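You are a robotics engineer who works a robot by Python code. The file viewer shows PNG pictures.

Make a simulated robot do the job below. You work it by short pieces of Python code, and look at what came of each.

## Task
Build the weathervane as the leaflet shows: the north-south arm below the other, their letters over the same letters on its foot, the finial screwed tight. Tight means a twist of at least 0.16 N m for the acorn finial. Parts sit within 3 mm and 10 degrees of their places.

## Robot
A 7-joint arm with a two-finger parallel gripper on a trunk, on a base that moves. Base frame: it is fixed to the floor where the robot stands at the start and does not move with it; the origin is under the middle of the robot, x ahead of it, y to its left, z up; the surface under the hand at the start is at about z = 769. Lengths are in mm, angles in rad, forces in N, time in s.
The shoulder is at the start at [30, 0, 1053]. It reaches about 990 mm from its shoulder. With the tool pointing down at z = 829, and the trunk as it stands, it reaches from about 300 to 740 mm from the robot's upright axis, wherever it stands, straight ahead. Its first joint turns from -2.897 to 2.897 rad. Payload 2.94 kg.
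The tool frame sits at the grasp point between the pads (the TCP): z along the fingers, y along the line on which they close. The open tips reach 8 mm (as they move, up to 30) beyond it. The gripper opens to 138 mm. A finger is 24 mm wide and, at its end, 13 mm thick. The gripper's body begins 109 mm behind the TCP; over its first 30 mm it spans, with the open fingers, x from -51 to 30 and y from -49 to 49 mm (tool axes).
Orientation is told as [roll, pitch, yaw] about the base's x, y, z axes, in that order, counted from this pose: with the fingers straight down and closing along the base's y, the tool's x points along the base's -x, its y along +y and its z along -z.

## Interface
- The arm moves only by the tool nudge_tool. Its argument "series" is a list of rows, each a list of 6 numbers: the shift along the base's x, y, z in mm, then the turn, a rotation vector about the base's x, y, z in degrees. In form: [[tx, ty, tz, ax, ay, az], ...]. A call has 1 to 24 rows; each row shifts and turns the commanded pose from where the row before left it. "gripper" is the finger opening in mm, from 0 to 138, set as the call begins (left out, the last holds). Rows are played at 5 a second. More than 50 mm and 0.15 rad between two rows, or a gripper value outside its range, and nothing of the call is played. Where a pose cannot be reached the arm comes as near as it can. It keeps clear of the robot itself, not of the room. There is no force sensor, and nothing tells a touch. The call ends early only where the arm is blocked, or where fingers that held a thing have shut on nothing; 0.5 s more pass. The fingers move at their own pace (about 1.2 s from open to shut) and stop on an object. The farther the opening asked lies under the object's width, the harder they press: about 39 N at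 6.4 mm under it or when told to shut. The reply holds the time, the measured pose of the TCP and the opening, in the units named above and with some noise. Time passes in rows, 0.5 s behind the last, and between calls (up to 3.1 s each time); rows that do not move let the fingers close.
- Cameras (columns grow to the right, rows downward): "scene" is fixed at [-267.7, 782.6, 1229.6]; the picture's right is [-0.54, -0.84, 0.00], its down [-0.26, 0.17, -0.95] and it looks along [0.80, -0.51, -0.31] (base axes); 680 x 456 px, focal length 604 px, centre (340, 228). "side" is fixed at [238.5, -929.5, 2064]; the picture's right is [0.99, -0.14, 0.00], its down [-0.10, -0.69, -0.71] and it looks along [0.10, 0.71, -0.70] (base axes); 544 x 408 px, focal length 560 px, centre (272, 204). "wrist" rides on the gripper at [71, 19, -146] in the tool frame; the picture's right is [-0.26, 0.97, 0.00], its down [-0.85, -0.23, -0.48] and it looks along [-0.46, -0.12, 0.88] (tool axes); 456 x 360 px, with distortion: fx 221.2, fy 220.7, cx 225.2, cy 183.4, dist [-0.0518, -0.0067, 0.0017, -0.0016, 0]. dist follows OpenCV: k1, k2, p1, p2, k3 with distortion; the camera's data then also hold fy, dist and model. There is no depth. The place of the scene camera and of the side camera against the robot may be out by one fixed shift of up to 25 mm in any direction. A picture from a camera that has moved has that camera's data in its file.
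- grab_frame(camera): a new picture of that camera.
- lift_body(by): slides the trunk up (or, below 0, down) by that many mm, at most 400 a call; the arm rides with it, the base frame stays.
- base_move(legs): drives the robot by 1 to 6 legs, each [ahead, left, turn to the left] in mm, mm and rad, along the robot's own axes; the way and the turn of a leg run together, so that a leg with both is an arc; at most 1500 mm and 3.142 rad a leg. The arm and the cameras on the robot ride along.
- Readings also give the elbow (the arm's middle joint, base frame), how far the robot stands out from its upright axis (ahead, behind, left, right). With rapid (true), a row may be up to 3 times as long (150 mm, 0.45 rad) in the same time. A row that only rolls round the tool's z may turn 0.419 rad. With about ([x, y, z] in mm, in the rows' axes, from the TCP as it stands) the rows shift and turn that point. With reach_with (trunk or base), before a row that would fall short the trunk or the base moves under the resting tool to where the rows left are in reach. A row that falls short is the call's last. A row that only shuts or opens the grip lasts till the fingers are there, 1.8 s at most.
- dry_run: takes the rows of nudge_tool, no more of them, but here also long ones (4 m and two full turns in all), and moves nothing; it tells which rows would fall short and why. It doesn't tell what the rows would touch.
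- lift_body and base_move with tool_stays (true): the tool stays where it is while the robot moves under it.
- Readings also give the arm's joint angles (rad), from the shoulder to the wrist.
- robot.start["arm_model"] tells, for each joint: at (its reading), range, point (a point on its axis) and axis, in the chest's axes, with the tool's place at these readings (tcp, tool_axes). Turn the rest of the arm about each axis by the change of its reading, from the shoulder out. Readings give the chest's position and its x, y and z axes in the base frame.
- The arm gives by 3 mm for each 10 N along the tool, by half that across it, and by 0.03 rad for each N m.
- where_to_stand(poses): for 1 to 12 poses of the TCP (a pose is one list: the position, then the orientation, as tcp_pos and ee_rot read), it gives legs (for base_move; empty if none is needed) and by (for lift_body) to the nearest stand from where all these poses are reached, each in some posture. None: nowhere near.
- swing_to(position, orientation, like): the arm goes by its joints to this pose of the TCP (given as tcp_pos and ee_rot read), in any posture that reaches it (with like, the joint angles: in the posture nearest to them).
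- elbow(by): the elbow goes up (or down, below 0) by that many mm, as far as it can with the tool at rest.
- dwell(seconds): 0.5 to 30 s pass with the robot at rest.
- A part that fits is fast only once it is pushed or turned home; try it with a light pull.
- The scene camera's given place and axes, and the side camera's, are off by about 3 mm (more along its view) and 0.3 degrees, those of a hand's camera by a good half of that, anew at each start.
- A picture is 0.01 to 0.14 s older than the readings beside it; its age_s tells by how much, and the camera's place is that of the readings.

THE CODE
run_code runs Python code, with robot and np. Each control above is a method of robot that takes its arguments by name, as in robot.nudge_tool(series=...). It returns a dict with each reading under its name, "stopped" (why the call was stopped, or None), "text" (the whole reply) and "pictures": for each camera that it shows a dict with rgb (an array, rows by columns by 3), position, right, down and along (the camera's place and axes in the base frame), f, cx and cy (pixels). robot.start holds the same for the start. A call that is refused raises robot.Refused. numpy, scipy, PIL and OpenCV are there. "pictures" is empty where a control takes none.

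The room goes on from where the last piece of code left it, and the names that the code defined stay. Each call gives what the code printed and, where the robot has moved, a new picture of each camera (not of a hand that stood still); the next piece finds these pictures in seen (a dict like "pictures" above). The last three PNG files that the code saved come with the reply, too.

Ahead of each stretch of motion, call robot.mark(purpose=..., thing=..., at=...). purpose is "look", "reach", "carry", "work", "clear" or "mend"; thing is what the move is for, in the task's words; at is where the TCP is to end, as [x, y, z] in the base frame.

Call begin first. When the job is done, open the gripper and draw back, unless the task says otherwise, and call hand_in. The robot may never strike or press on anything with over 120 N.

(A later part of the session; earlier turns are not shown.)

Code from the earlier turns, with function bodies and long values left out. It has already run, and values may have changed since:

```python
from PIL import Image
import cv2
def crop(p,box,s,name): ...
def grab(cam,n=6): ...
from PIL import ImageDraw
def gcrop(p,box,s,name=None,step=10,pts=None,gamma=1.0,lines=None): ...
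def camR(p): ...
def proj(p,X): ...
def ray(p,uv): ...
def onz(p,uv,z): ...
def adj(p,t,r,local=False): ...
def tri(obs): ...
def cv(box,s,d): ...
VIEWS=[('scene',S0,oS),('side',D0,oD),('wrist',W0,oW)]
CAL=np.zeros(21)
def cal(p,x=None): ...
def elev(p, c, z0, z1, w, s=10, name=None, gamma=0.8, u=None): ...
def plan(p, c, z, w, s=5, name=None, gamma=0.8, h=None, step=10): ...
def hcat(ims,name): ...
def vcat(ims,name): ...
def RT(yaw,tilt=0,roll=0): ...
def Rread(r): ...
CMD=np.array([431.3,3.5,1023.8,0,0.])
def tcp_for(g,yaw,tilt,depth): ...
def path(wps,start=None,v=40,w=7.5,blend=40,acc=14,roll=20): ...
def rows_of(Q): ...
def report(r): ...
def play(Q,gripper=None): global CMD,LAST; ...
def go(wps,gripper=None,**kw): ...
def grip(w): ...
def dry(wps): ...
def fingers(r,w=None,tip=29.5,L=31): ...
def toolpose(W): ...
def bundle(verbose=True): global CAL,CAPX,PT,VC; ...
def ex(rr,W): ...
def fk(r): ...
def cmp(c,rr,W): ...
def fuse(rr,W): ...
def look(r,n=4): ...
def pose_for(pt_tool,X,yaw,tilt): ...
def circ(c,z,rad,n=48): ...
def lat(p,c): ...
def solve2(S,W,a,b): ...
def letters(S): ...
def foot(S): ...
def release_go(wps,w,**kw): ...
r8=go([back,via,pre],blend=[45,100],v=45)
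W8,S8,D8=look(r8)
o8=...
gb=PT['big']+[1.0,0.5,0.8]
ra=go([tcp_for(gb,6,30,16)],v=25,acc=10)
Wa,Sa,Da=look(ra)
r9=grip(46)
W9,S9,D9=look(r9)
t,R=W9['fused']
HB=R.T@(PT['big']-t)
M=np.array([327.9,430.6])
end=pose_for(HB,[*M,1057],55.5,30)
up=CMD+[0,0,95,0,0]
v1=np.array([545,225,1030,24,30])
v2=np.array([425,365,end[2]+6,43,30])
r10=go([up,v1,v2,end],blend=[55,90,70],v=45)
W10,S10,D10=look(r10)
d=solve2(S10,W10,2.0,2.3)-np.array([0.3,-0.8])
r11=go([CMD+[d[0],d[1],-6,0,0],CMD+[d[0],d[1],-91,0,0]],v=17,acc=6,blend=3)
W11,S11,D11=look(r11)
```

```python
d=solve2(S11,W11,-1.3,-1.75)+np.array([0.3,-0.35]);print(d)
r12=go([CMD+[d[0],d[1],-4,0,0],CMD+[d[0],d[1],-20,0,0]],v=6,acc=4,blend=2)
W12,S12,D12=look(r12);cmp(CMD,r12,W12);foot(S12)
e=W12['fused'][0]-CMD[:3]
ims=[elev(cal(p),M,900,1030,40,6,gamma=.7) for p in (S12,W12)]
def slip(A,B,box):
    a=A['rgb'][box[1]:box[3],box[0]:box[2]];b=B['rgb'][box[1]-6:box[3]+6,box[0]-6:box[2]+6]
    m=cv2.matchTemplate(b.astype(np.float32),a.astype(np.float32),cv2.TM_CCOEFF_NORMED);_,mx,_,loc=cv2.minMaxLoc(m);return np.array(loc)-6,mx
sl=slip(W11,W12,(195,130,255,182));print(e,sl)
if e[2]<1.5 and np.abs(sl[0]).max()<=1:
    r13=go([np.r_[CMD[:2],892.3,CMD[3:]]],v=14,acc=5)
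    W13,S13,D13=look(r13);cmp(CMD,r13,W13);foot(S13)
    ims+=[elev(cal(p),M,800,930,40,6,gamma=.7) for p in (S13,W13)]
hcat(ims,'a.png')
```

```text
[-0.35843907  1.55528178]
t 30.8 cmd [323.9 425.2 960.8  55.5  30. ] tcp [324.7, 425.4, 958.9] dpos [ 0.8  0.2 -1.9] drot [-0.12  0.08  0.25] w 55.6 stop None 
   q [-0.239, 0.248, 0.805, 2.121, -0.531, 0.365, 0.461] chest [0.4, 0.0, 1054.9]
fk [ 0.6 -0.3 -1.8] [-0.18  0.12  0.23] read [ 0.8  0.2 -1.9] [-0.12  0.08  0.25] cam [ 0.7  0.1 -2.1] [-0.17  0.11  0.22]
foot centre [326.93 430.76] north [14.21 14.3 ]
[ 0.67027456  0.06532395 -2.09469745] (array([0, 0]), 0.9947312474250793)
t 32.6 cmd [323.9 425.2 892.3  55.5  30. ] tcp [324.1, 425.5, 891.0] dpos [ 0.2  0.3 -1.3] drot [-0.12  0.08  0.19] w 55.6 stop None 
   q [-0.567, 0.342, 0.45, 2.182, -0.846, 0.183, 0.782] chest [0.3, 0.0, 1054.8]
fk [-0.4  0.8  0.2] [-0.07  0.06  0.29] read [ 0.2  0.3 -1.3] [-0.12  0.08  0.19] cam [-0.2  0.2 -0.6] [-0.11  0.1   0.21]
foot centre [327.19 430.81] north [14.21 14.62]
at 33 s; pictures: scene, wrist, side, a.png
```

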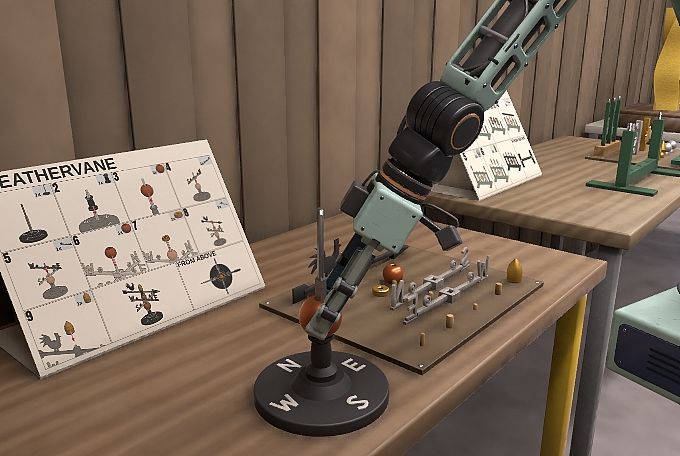

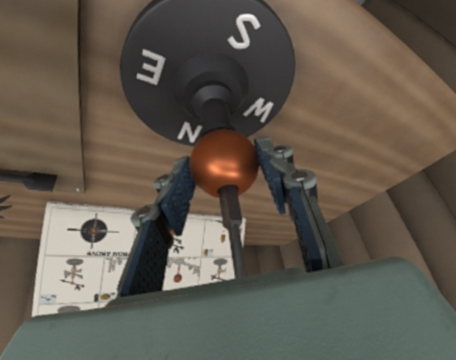

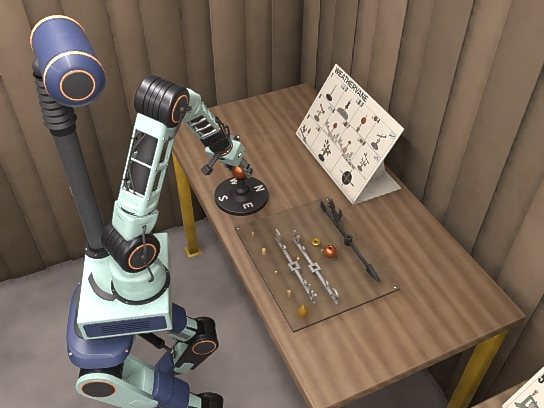

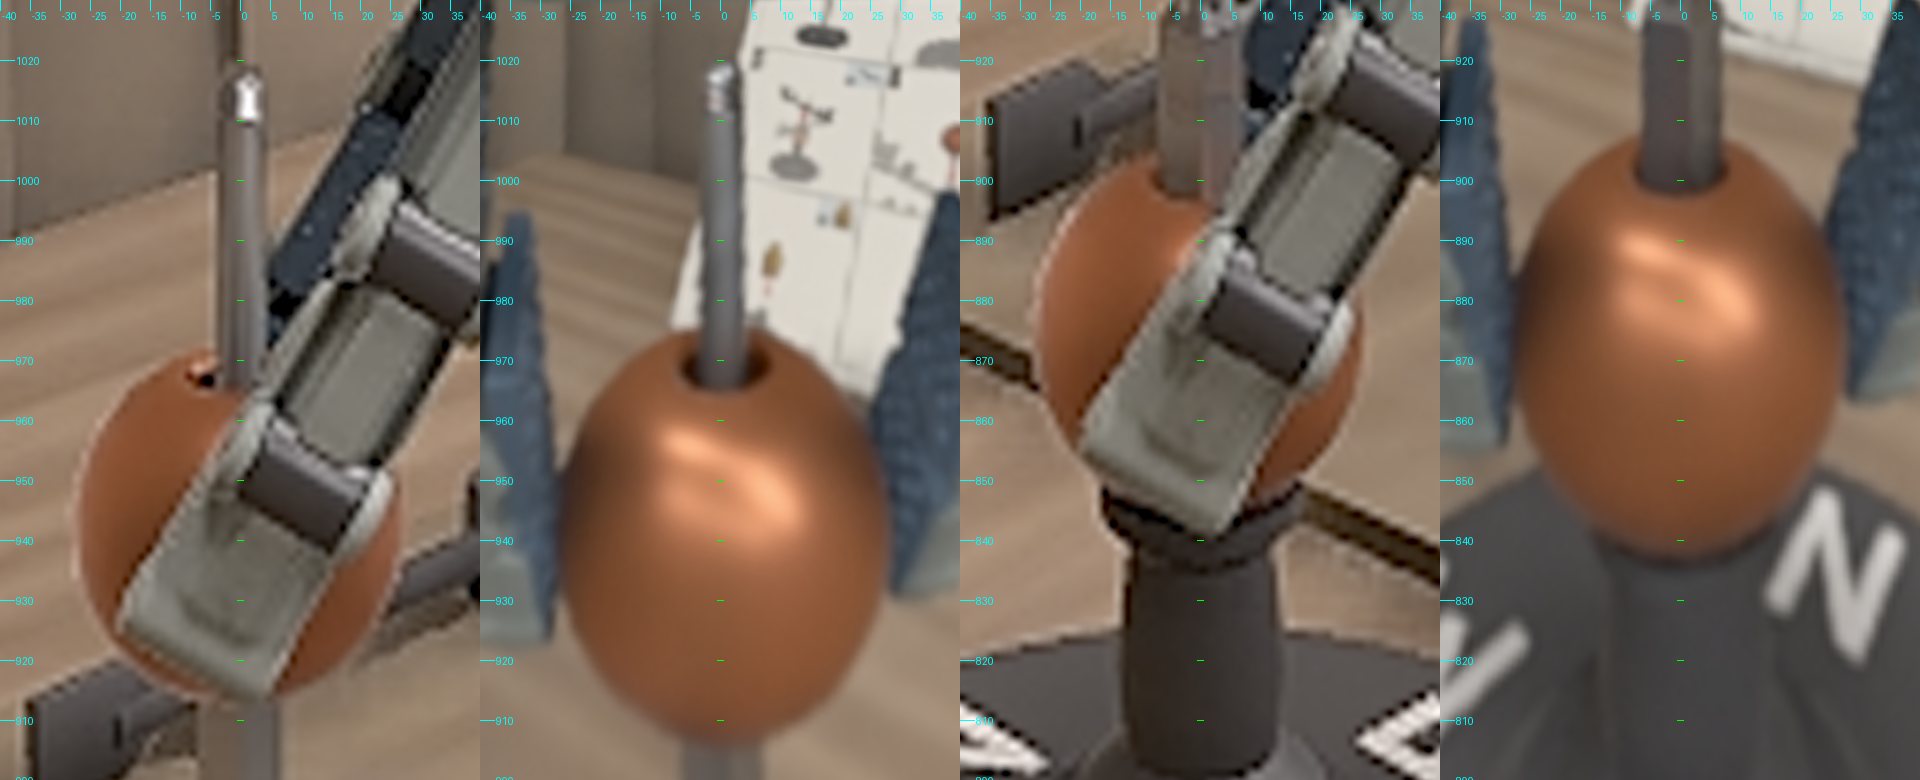

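```python
def rplan(p,c,z,ang,w,h,s=6,gamma=.8):
    e1=np.array([np.cos(np.radians(ang)),np.sin(np.radians(ang))]);e2=np.array([-e1[1],e1[0]])
    a=np.arange(-w,w,1/s)+.5/s;b=np.arange(h,-h,-1/s)-.5/s;A,B=np.meshgrid(a,b)
    X=np.c_[np.array(c[:2])+A.reshape(-1,1)*e1+B.reshape(-1,1)*e2,np.full(A.size,z)]
    uv=proj(p,X).astype(np.float32)-0.5
    im=cv2.remap(p['rgb'].astype(np.float32),uv[:,0].reshape(A.shape),uv[:,1].reshape(A.shape),cv2.INTER_CUBIC)
    im=Image.fromarray((255*(np.clip(im,0,255)/255)**gamma).astype(np.uint8));d=ImageDraw.Draw(im)
    for aa in range(-int(w//10)*10,int(w),10):
        X=(aa+w)*s;d.line([(X,0),(X,8)],fill=(0,255,255));d.text((X+2,8),str(aa),fill=(0,255,255));d.line([(X-3,h*s),(X+3,h*s)],fill=(255,0,0))
    for bb in range(-int(h//5)*5,int(h),5):
        Y=(h-bb)*s;d.line([(0,Y),(8,Y)],fill=(0,255,255));d.text((10,Y-5),str(bb),fill=(0,255,255));d.line([(w*s,Y-3),(w*s,Y+3)],fill=(255,0,0))
    return im
vcat([rplan(VC[i],PT[k],z,106.3,145,22) for k,i,z in [('ns',3,778),('ns',5,778),('ns',5,786.7),('ew',3,778),('ew',3,786.5)]],'a.png')
back=CMD+np.r_[-RT(55.5,30)[:,2]*100,0,0]
gn=np.r_[PT['ns'][:2],801.5,106.3,0]
dry([back,[420,230,960,80,14],gn+[0,0,60,0,0],gn,gn+[0,0,200,0,0],[*M,1065,14.3,0],[*M,933,14.3,0]])
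```

```text
every row is in reach
at 33 s; pictures: scene, wrist, side, a.png
```

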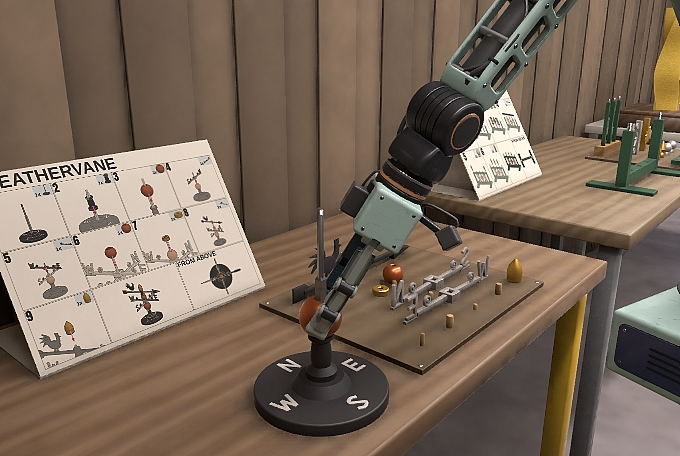

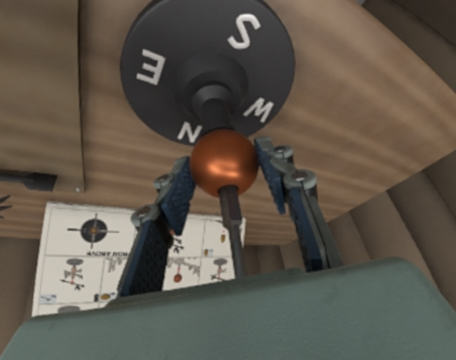

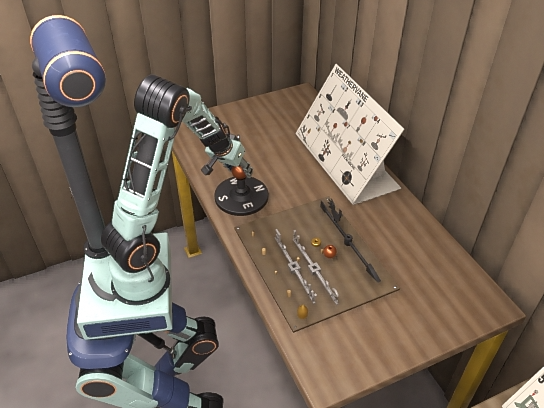

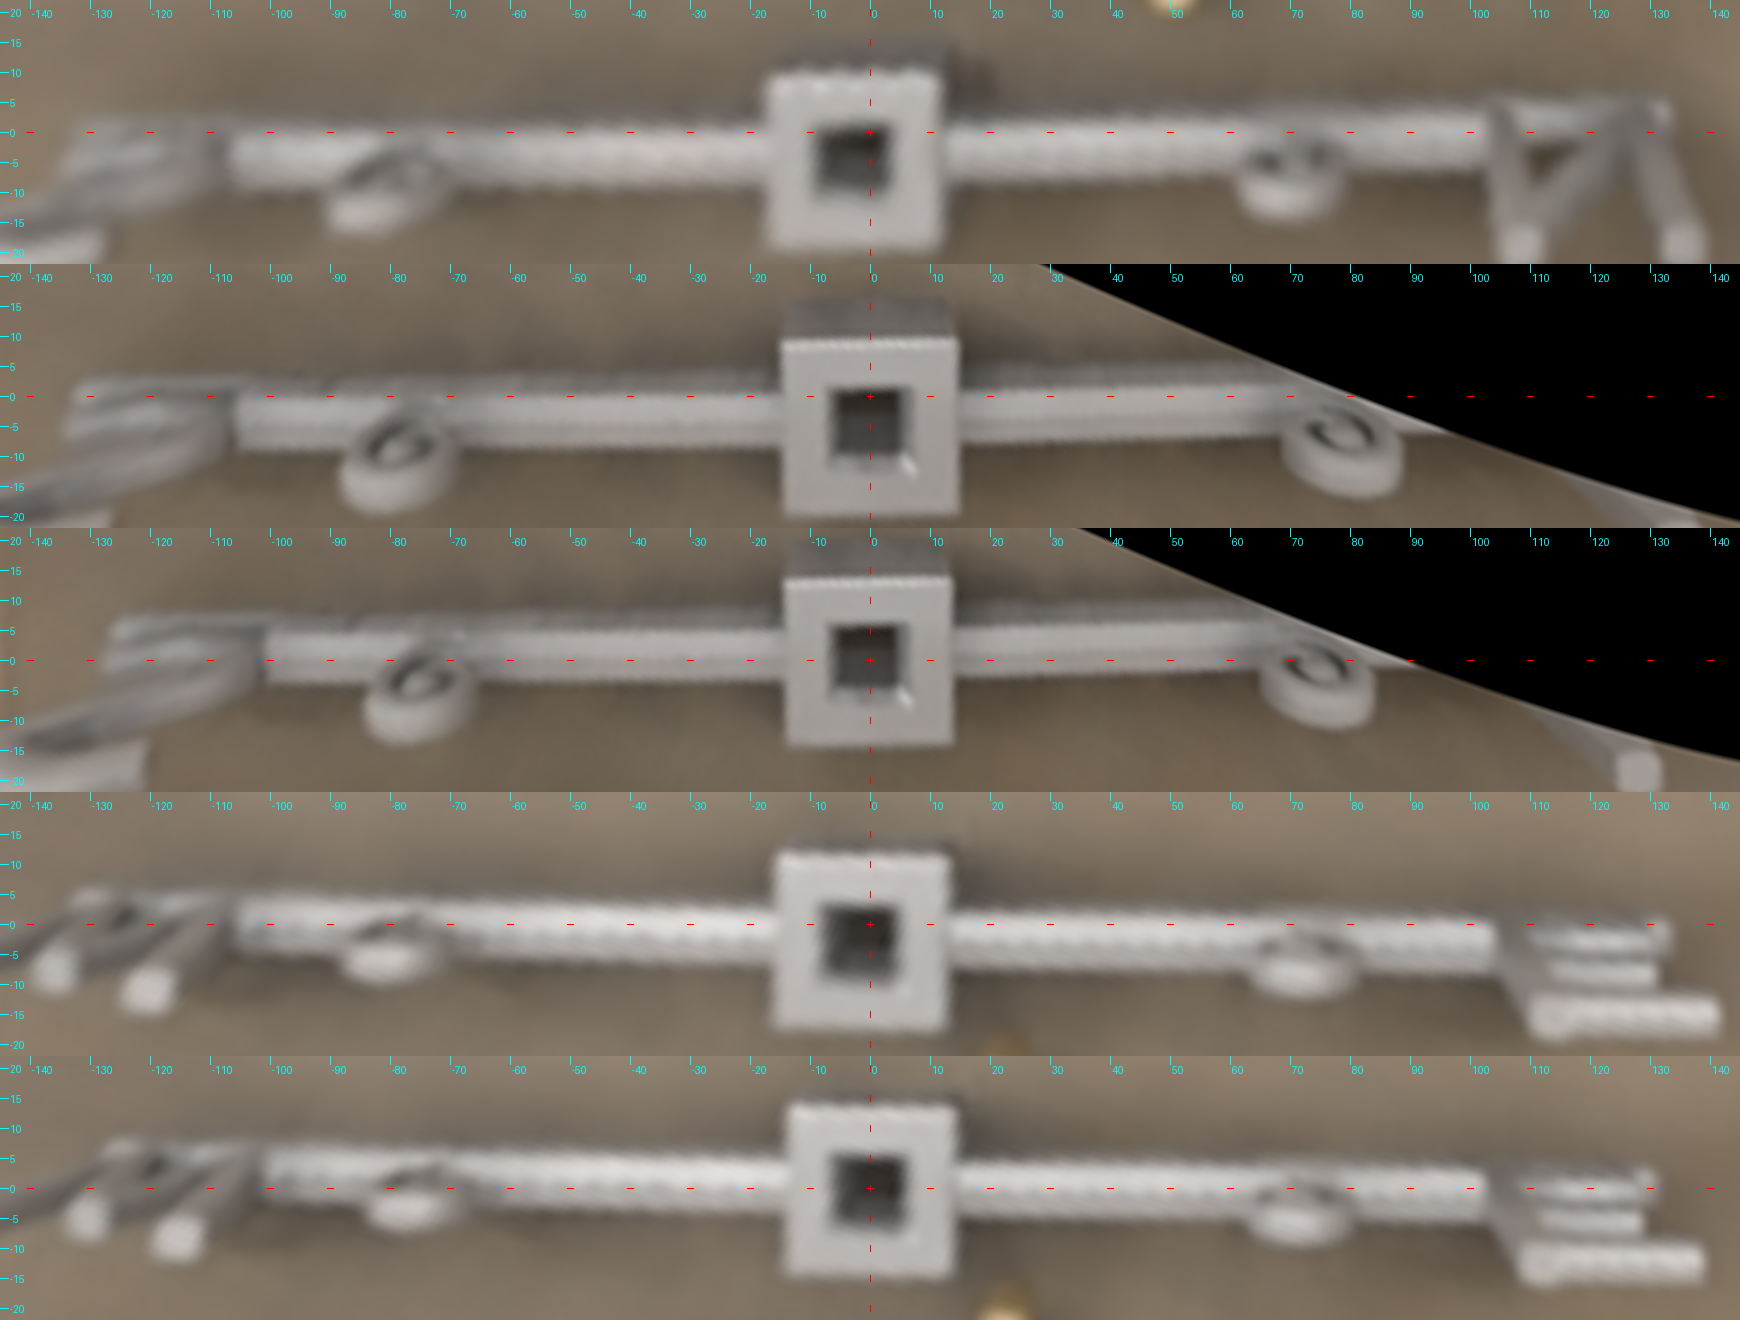

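```python
gn=np.r_[PT['ns'][:2],802,107.1,0]
robot.mark(purpose='clear',thing='big copper ball',at=back[:3].tolist())
grip(66)
robot.mark(purpose='reach',thing='north-south arm',at=gn[:3].tolist())
r14=go([back,[430,220,960,82,13],gn+[0,0,62,0,0]],blend=[40,100],v=45)
W14,S14,D14=look(r14);foot(S14);cmp(CMD,r14,W14)
gcrop(W14,(0,0,456,300),4,'a.png',pts=proj(cal(W14),list(PT.values())),step=20)
elev(cal(S14),M,770,940,40,6,'b.png',gamma=.7)
```

```text
t 33.2 cmd [323.9 425.2 892.3  55.5  30. ] tcp [324.1, 425.9, 891.5] dpos [ 0.2  0.7 -0.8] drot [-0.12  0.08  0.19] w 66.2 stop None 
   q [-0.567, 0.342, 0.45, 2.182, -0.846, 0.183, 0.782] chest [0.2, -0.2, 1054.9]
t 36.4 cmd [505.1  80.7 864.  107.1   0. ] tcp [505.7, 82.2, 863.4] dpos [ 0.6  1.5 -0.6] drot [0.02 0.13 0.27] w 66.2 stop None 
   q [0.382, 0.621, 0.724, 1.824, -0.515, 0.895, -1.292] chest [0.5, -0.2, 1054.6]
foot centre [327.08 430.79] north [14.22 14.45]
fk [0.  1.  0.6] [0.05 0.06 0.28] read [ 0.6  1.5 -0.6] [0.02 0.13 0.27] cam [0.1 1.2 0. ] [0.04 0.07 0.26]
at 36 s; pictures: scene, wrist, side, a.png, b.png
```

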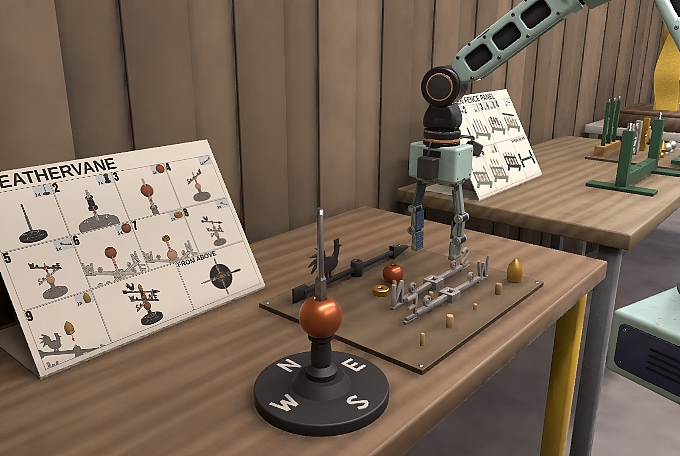

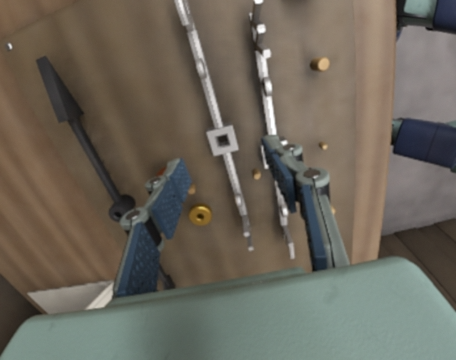

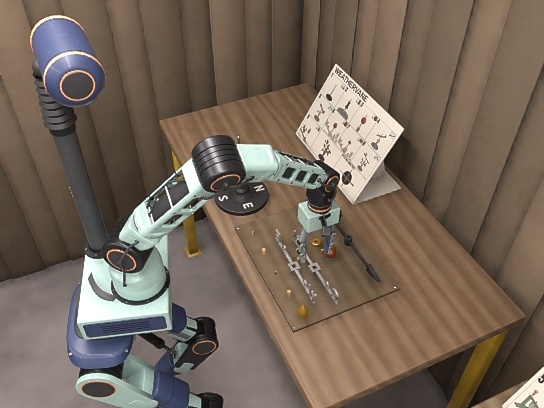

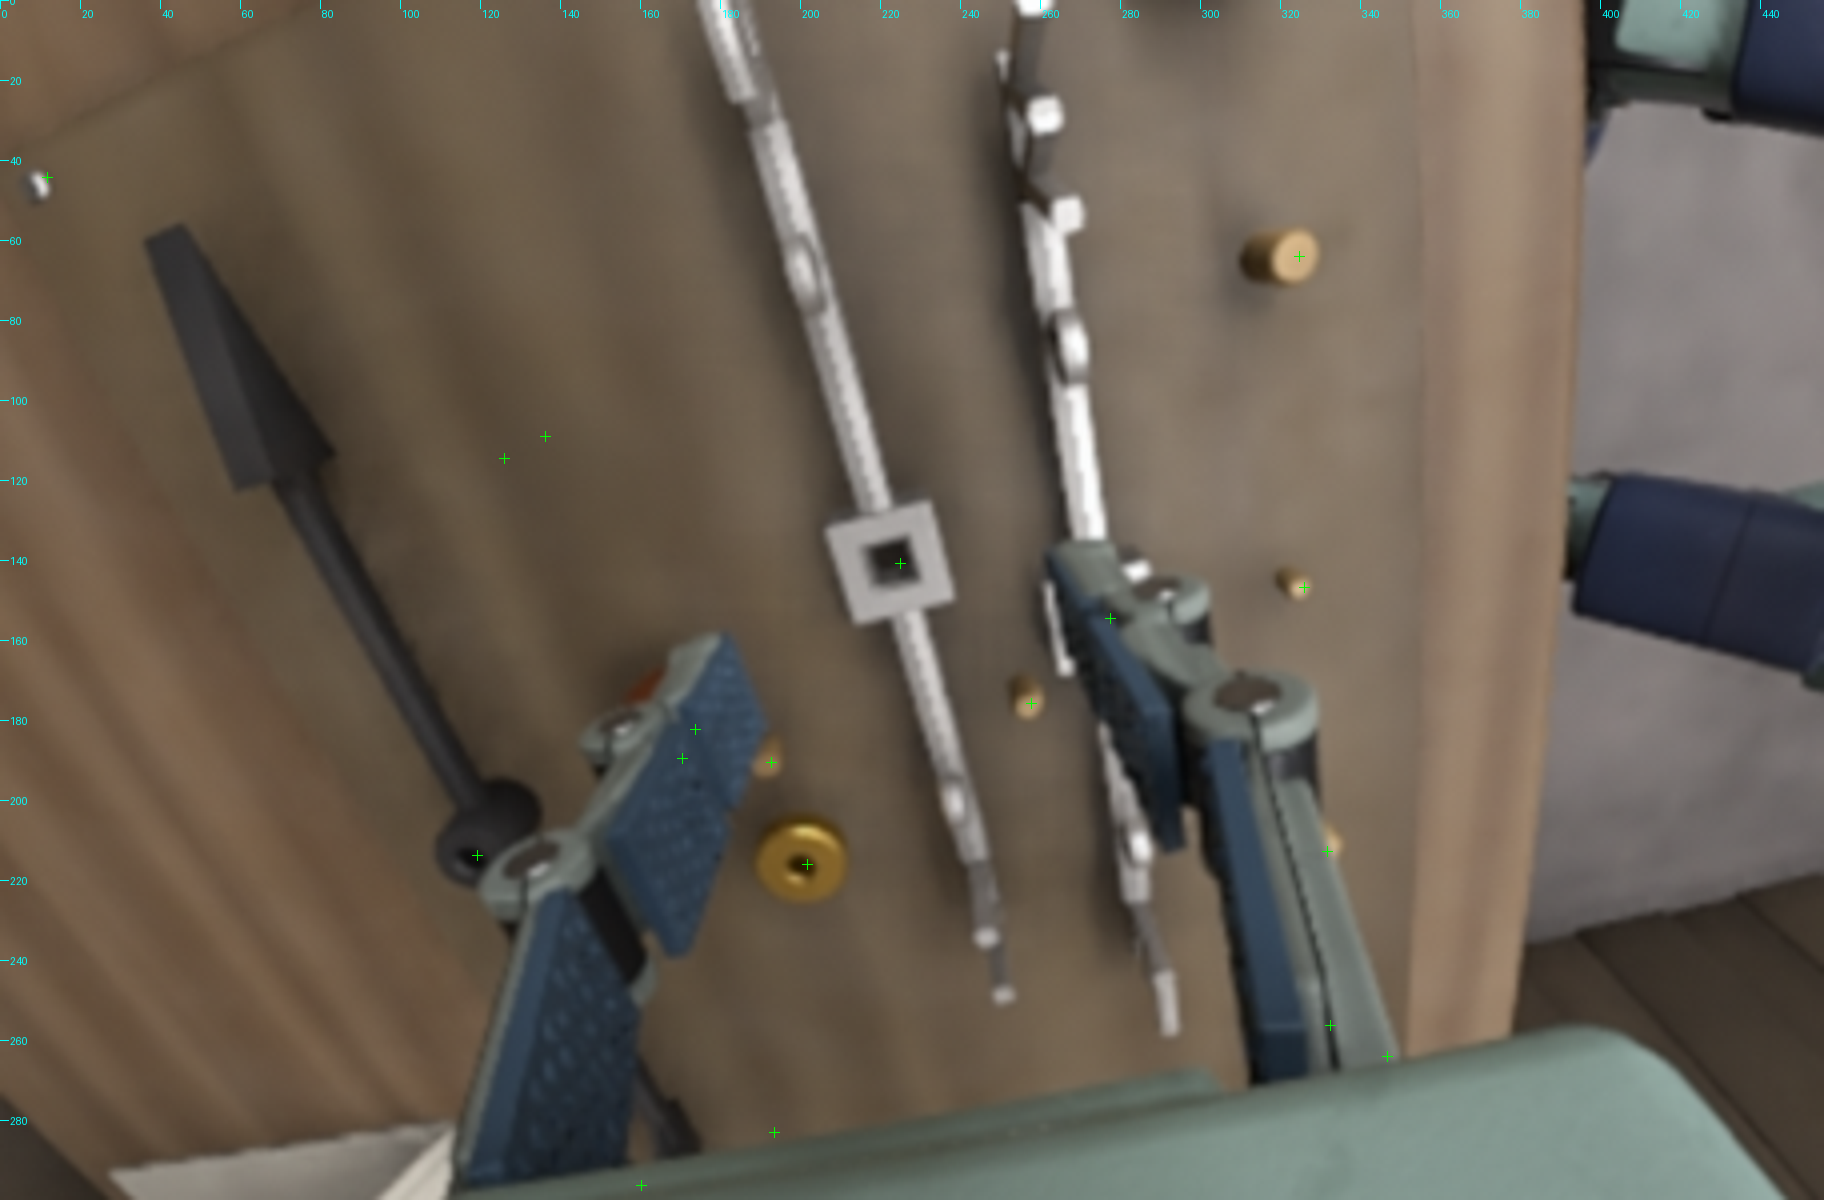

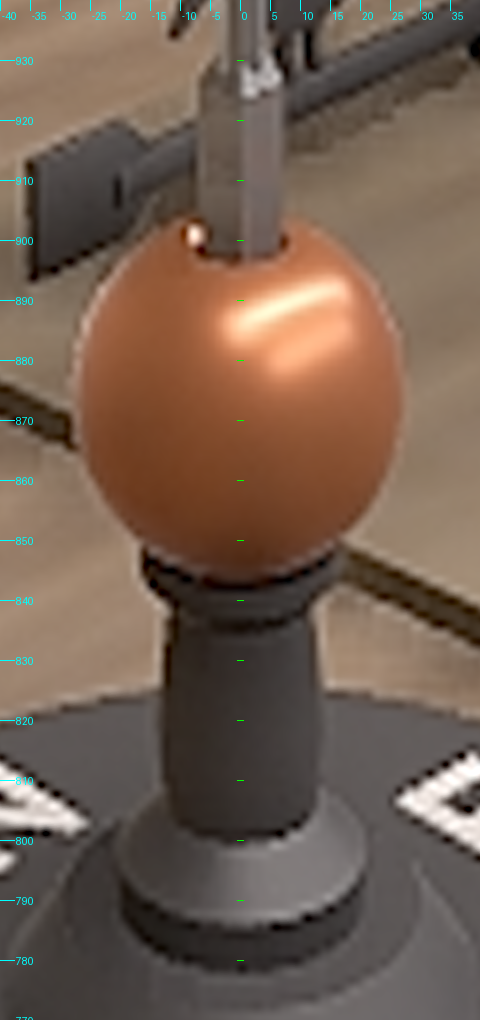

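```python
o14=cv((0,0),4,dict(ns=(890,563),collar=(802,865),pD=(1295,256),pC=(1299,587),pE=(1029,704),s3=(37,186)))
VIEWS.append(('wrist',W14,o14));bundle()
vcat([rplan(VC[-1],PT['ns'],z,107.1,145,22) for z in (778,786.7)],'a.png')
```

```text
cost 49.517085712225324 
 [-3.79  3.65 -9.56 -1.94  1.3  -0.62  0.23 -0.06 -0.15  1.61 -1.   -0.12  0.02  0.07 -0.25  0.32  2.33  0.25 -0.03  0.02 -0.  ] sd wrist [0.27 0.84 0.68 0.08 0.07 0.06] 
caps [ 13.   83.1 -70.6  82.3 -30.4  43.5 -50.2  42.7 -10.6] 2.0172338103052425
E [343.2 369.4 777.4] [1.  0.9 1.3] [0.1, 0.3]
S [266.  414.6 777.7] [1.  0.9 1.4] [0.0, 0.1]
W [311.8 493.8 778.4] [1.2 0.9 1.4] [0.1, 0.2]
arrow [628.5 171.2 799.7] [0.7 0.4 1.1] [0.2, 0.1, 0.3, 0.2, 0.2, 0.1]
big [591.7  50.1 795.3] [0.7 0.4 1.2] [0.2, 0.2, 0.2, 0.0]
bigh [592.   50.2 819.6] [0.6 0.4 1.1] [0.3, 0.2, 0.8, 0.2, 0.1]
collar [532.  183.7 781.7] [0.5 0.4 1.1] [0.2, 0.2, 0.3, 0.5, 0.1, 0.2]
ew [448.5  94.4 785.8] [0.5 0.4 1.2] [0.1, 0.1, 0.2, 0.1]
fin [445.1 -67.3 815.2] [0.5 0.6 1.2] [0.1, 0.2, 0.2, 0.1]
msh [328.6 430.3 926.4] [1.1 0.9 1.2] [0.0, 0.0]
ns [506.5  81.2 785.7] [0.4 0.3 1.1] [0.3, 0.1, 0.3, 0.1, 0.1, 0.4, 0.7]
pA [346.3 242.7 789.2] [0.6 0.6 1.2] [0.0, 0.2, 0.1]
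pB [369.7 166.5 790.1] [0.5 0.5 1.2] [0.1, 0.0, 0.1]
pC [393.9  85.1 779.4] [0.4 0.4 1.2] [0.2, 0.1, 0.4, 0.2, 0.1]
pD [418.5   3.9 789.7] [0.4 0.4 1.2] [0.4, 0.3, 0.0, 0.1, 0.2]
pE [466.4 122.4 783.5] [0.4 0.3 1.2] [0.1, 0.3, 0.1, 0.4, 0.5]
pF [542.3 145.4 782.7] [0.5 0.3 1.1] [0.3, 0.3, 0.2, 0.2, 0.3]
s1 [302.2 281.1 768.9] [0.8 0.9 1.1] [0.1, 0.1]
s2 [ 418.6 -101.4  768.8] [0.5 0.6 1.1] [0.3, 0.7, 0.3, 0.2]
s3 [723.6  -9.  768.9] [0.8 0.6 1.1] [0.2, 0.1, 0.4, 0.2, 0.3, 0.8]
s4 [608.9 373.  768.9] [0.8 0.7 1.1] [0.3, 0.3, 0.3, 0.3]
small [563.  132.2 787.9] [0.6 0.3 1.1] [0.4, 0.2, 0.5, 0.2, 0.2, 0.3]
smallh [563.1 132.1 804.9] [0.5 0.3 1.1] [0.1, 0.1, 0.3, 0.2, 0.1, 0.2]
spool [538.6 252.3 830. ] [0.6 0.4 1.1] [0.0, 0.2, 0.1, 0.1, 0.1]
at 36 s; pictures: a.png
```

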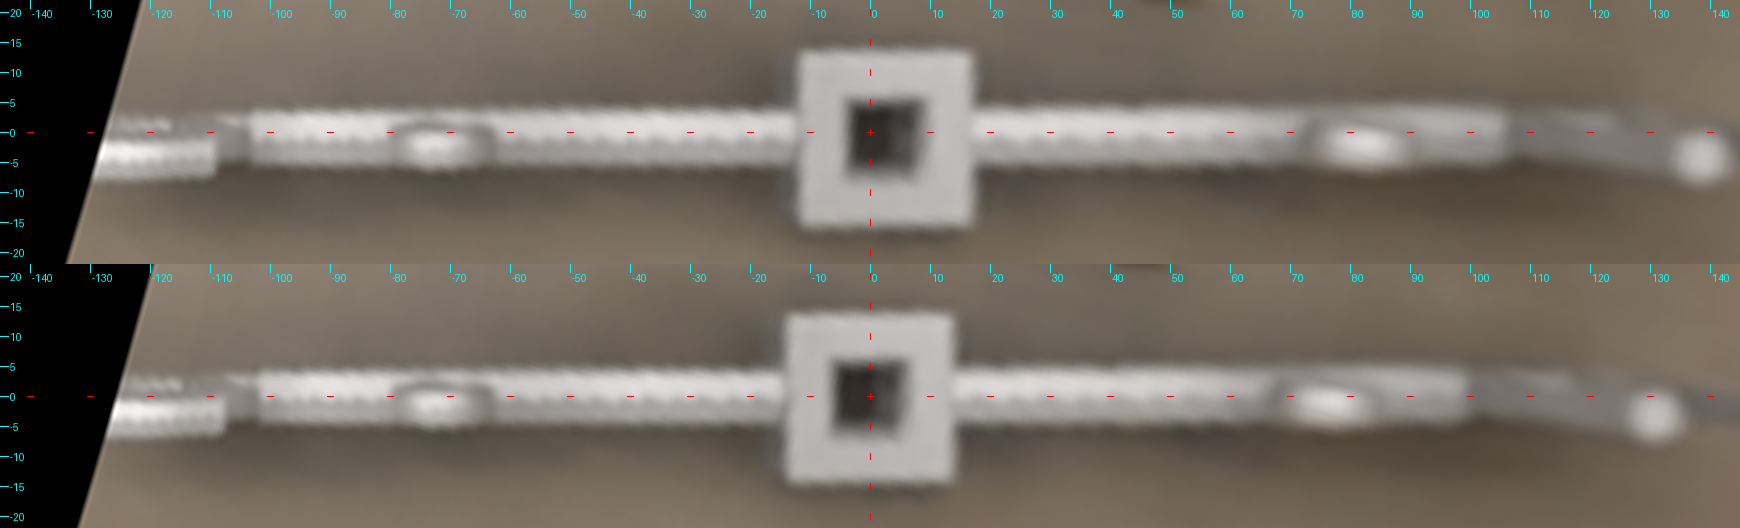

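```python
gn=np.array([506.7,80.9,802.3,107.1,0])
ra=go([gn+[0,0,35,0,0],gn],gripper=44,v=16,acc=6,blend=10)
Wa,Sa,Da=look(ra)
r15=grip(20)
W15,S15,D15=look(r15);cmp(CMD,r15,W15)
hcat([gcrop(Wa,(170,110,280,220),7,gamma=.7),gcrop(W15,(170,110,280,220),7,gamma=.7)],'a.png')
hcat([gcrop(Sa,(395,230,475,310),9,gamma=.7),gcrop(S15,(395,230,475,310),9,gamma=.7)],'b.png')
```

```text
t 38.2 cmd [506.7  80.9 802.3 107.1   0. ] tcp [506.5, 80.0, 800.6] dpos [-0.2 -0.9 -1.7] drot [ 0.02  0.13 -0.13] w 44.3 stop None 
   q [0.318, 0.728, 0.635, 1.843, -0.602, 0.773, -1.223] chest [0.2, -0.2, 1054.6]
t 39.3 cmd [506.7  80.9 802.3 107.1   0. ] tcp [506.5, 79.8, 800.6] dpos [-0.2 -1.1 -1.7] drot [ 0.05  0.02 -0.13] w 28.0 stop None 
   q [0.318, 0.728, 0.635, 1.843, -0.602, 0.771, -1.223] chest [0.2, -0.2, 1054.6]
fk [ 0.4 -0.3 -0.5] [ 0.01 -0.05 -0.22] read [-0.2 -1.1 -1.7] [ 0.05  0.02 -0.13] cam [ 0.2 -0.8 -1.1] [-0.01  0.   -0.19]
at 39 s; pictures: scene, wrist, side, a.png, b.png
```

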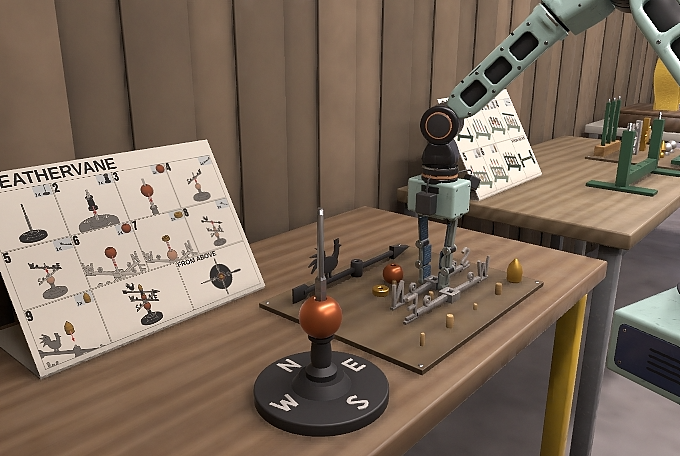

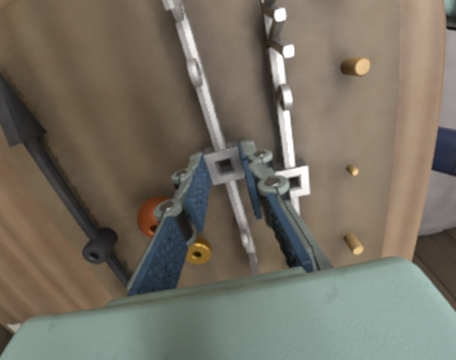

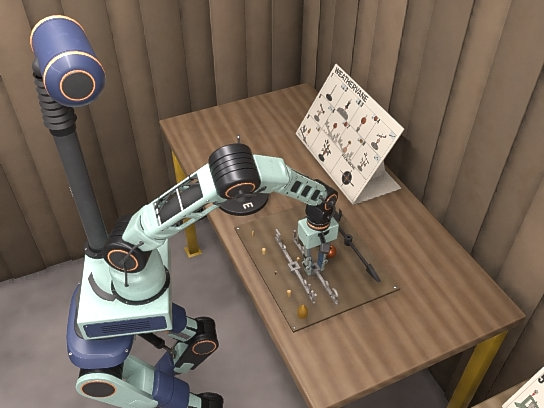

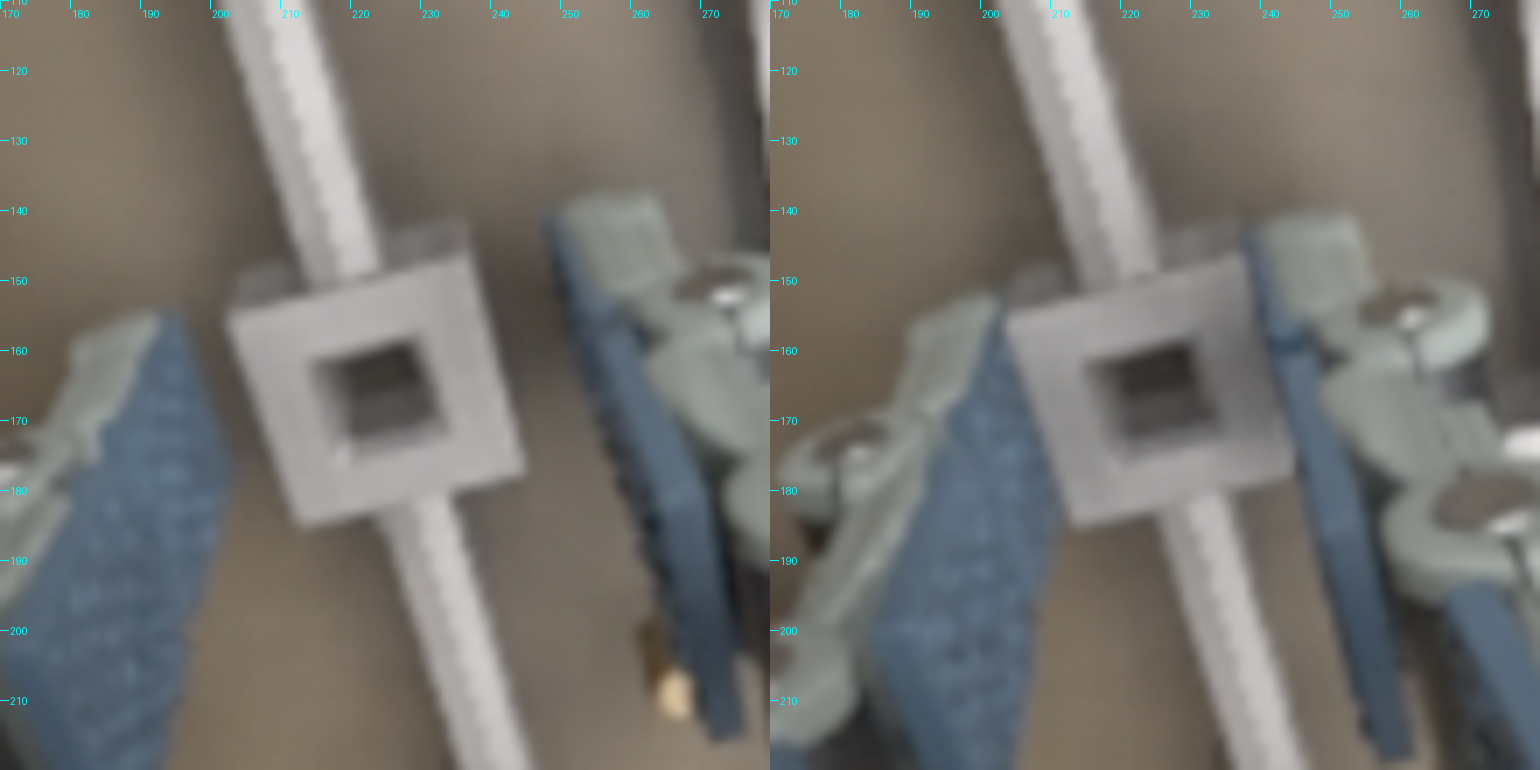

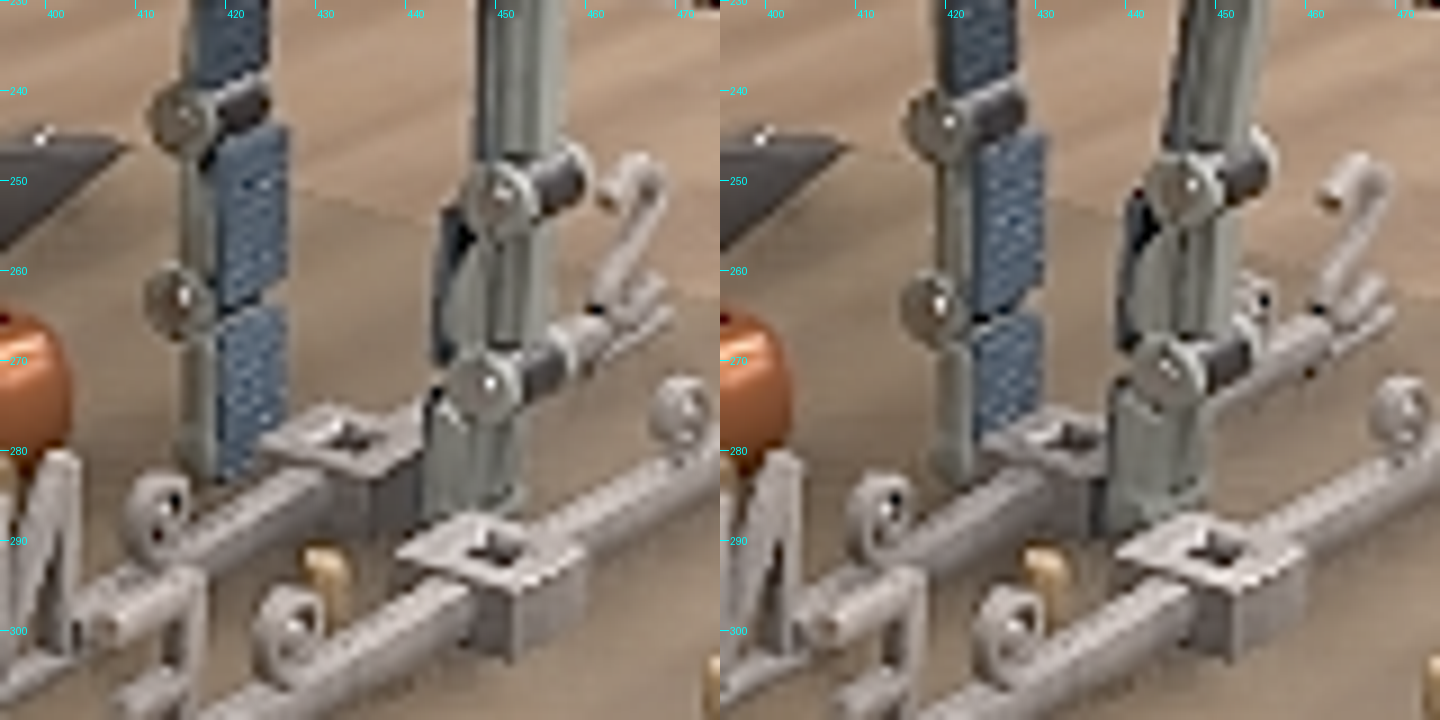

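```python
def intool(W,uv,depth):
    t,R=W['fused'];q=cal(W);d=R.T@ray(q,uv)[0];o=R.T@(q['position']-t);return o+d*(depth-o[2])/d[2]
HN=intool(W15,(225.1,166.3),15.0);print(HN,W15['fused'][1].T@(np.array([506.7,81.2,786.4])-W15['fused'][0]))
# mast axis from all wrist views so far, with the new calibration
M=np.array([328.1,430.5])
end=pose_for(HN,[*M,1048],14.3,0);print(end)
robot.mark(purpose='carry',thing='north-south arm',at=pose_for(HN,[*M,918.5],14.3,0)[:3].tolist())
up=CMD+[0,0,125,0,0]
v1=np.array([470,230,1075,62,0])
r16=go([up,v1,end],blend=[65,90],v=45)
W16,S16,D16=look(r16);cmp(CMD,r16,W16)
hcat([elev(cal(S16),M,980,1090,40,8,gamma=.7),gcrop(W16,(170,100,280,210),8,gamma=.7,pts=proj(cal(W16),[[*M,z] for z in (927,1019,1031,1048)]))],'a.png')
```

```text
[-0.56355877  0.20529994 15.        ] [-1.05488439 -0.15884972 14.81549509]
[ 327.60461157  430.16186267 1063.           14.3           0.        ]
t 43.4 cmd [ 327.6  430.2 1063.    14.3    0. ] tcp [328.2, 430.1, 1063.6] dpos [ 0.6 -0.1  0.6] drot [ 0.03  0.13 -0.03] w 28.0 stop None 
   q [-0.539, 0.461, 0.62, 1.368, -0.264, 1.395, 0.906] chest [0.1, -0.1, 1054.0]
fk [ 0.5 -0.9  0.5] [ 0.07  0.06 -0.03] read [ 0.6 -0.1  0.6] [ 0.03  0.13 -0.03] cam [ 0.4 -0.5 -0.1] [ 0.06  0.1  -0.03]
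at 43 s; pictures: scene, wrist, side, a.png
```

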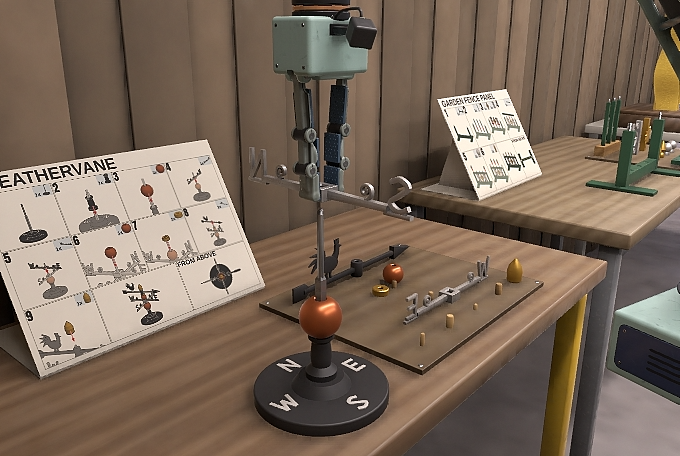

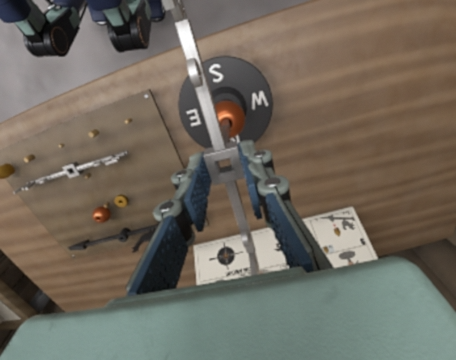

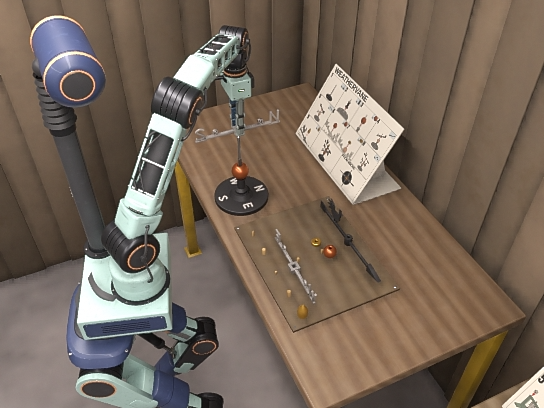

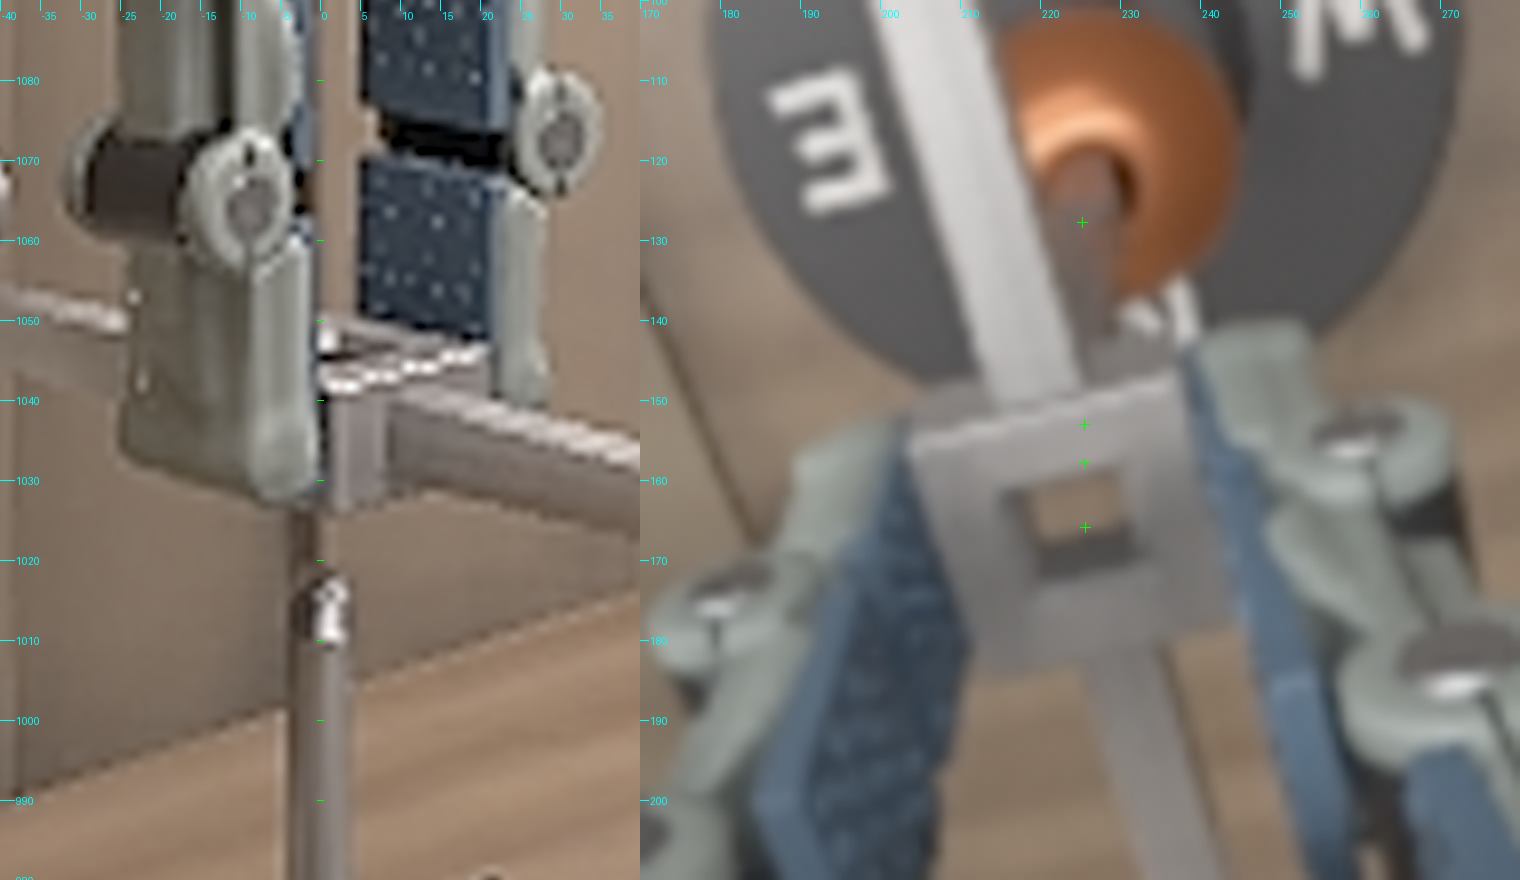

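```python
r17=go([CMD+[0.2,0.9,-5,0,0],CMD+[0.2,0.9,-28,0,0]],v=7,acc=4,blend=2)
W17,S17,D17=look(r17);cmp(CMD,r17,W17);print(slip(W16,W17,(208,150,240,183)))
hcat([elev(cal(S17),M,960,1070,40,8,gamma=.7),rplan(cal(W17),M,1019,14.3,30,30,12)],'a.png')
```

```text
t 45.0 cmd [ 327.8  431.1 1035.    14.3    0. ] tcp [328.6, 430.7, 1032.7] dpos [ 0.8 -0.4 -2.3] drot [0.03 0.13 0.08] w 28.0 stop None 
   q [-0.52, 0.485, 0.641, 1.426, -0.288, 1.325, 0.925] chest [-0.1, 0.1, 1052.1]
fk [ 0.7 -0.1 -2.2] [0.14 0.14 0.03] read [ 0.8 -0.4 -2.3] [0.03 0.13 0.08] cam [ 0.4 -0.3 -2.1] [ 0.08  0.13 -0.  ]
(array([0, 0]), 0.9311308860778809)
at 45 s; pictures: scene, wrist, side, a.png
```

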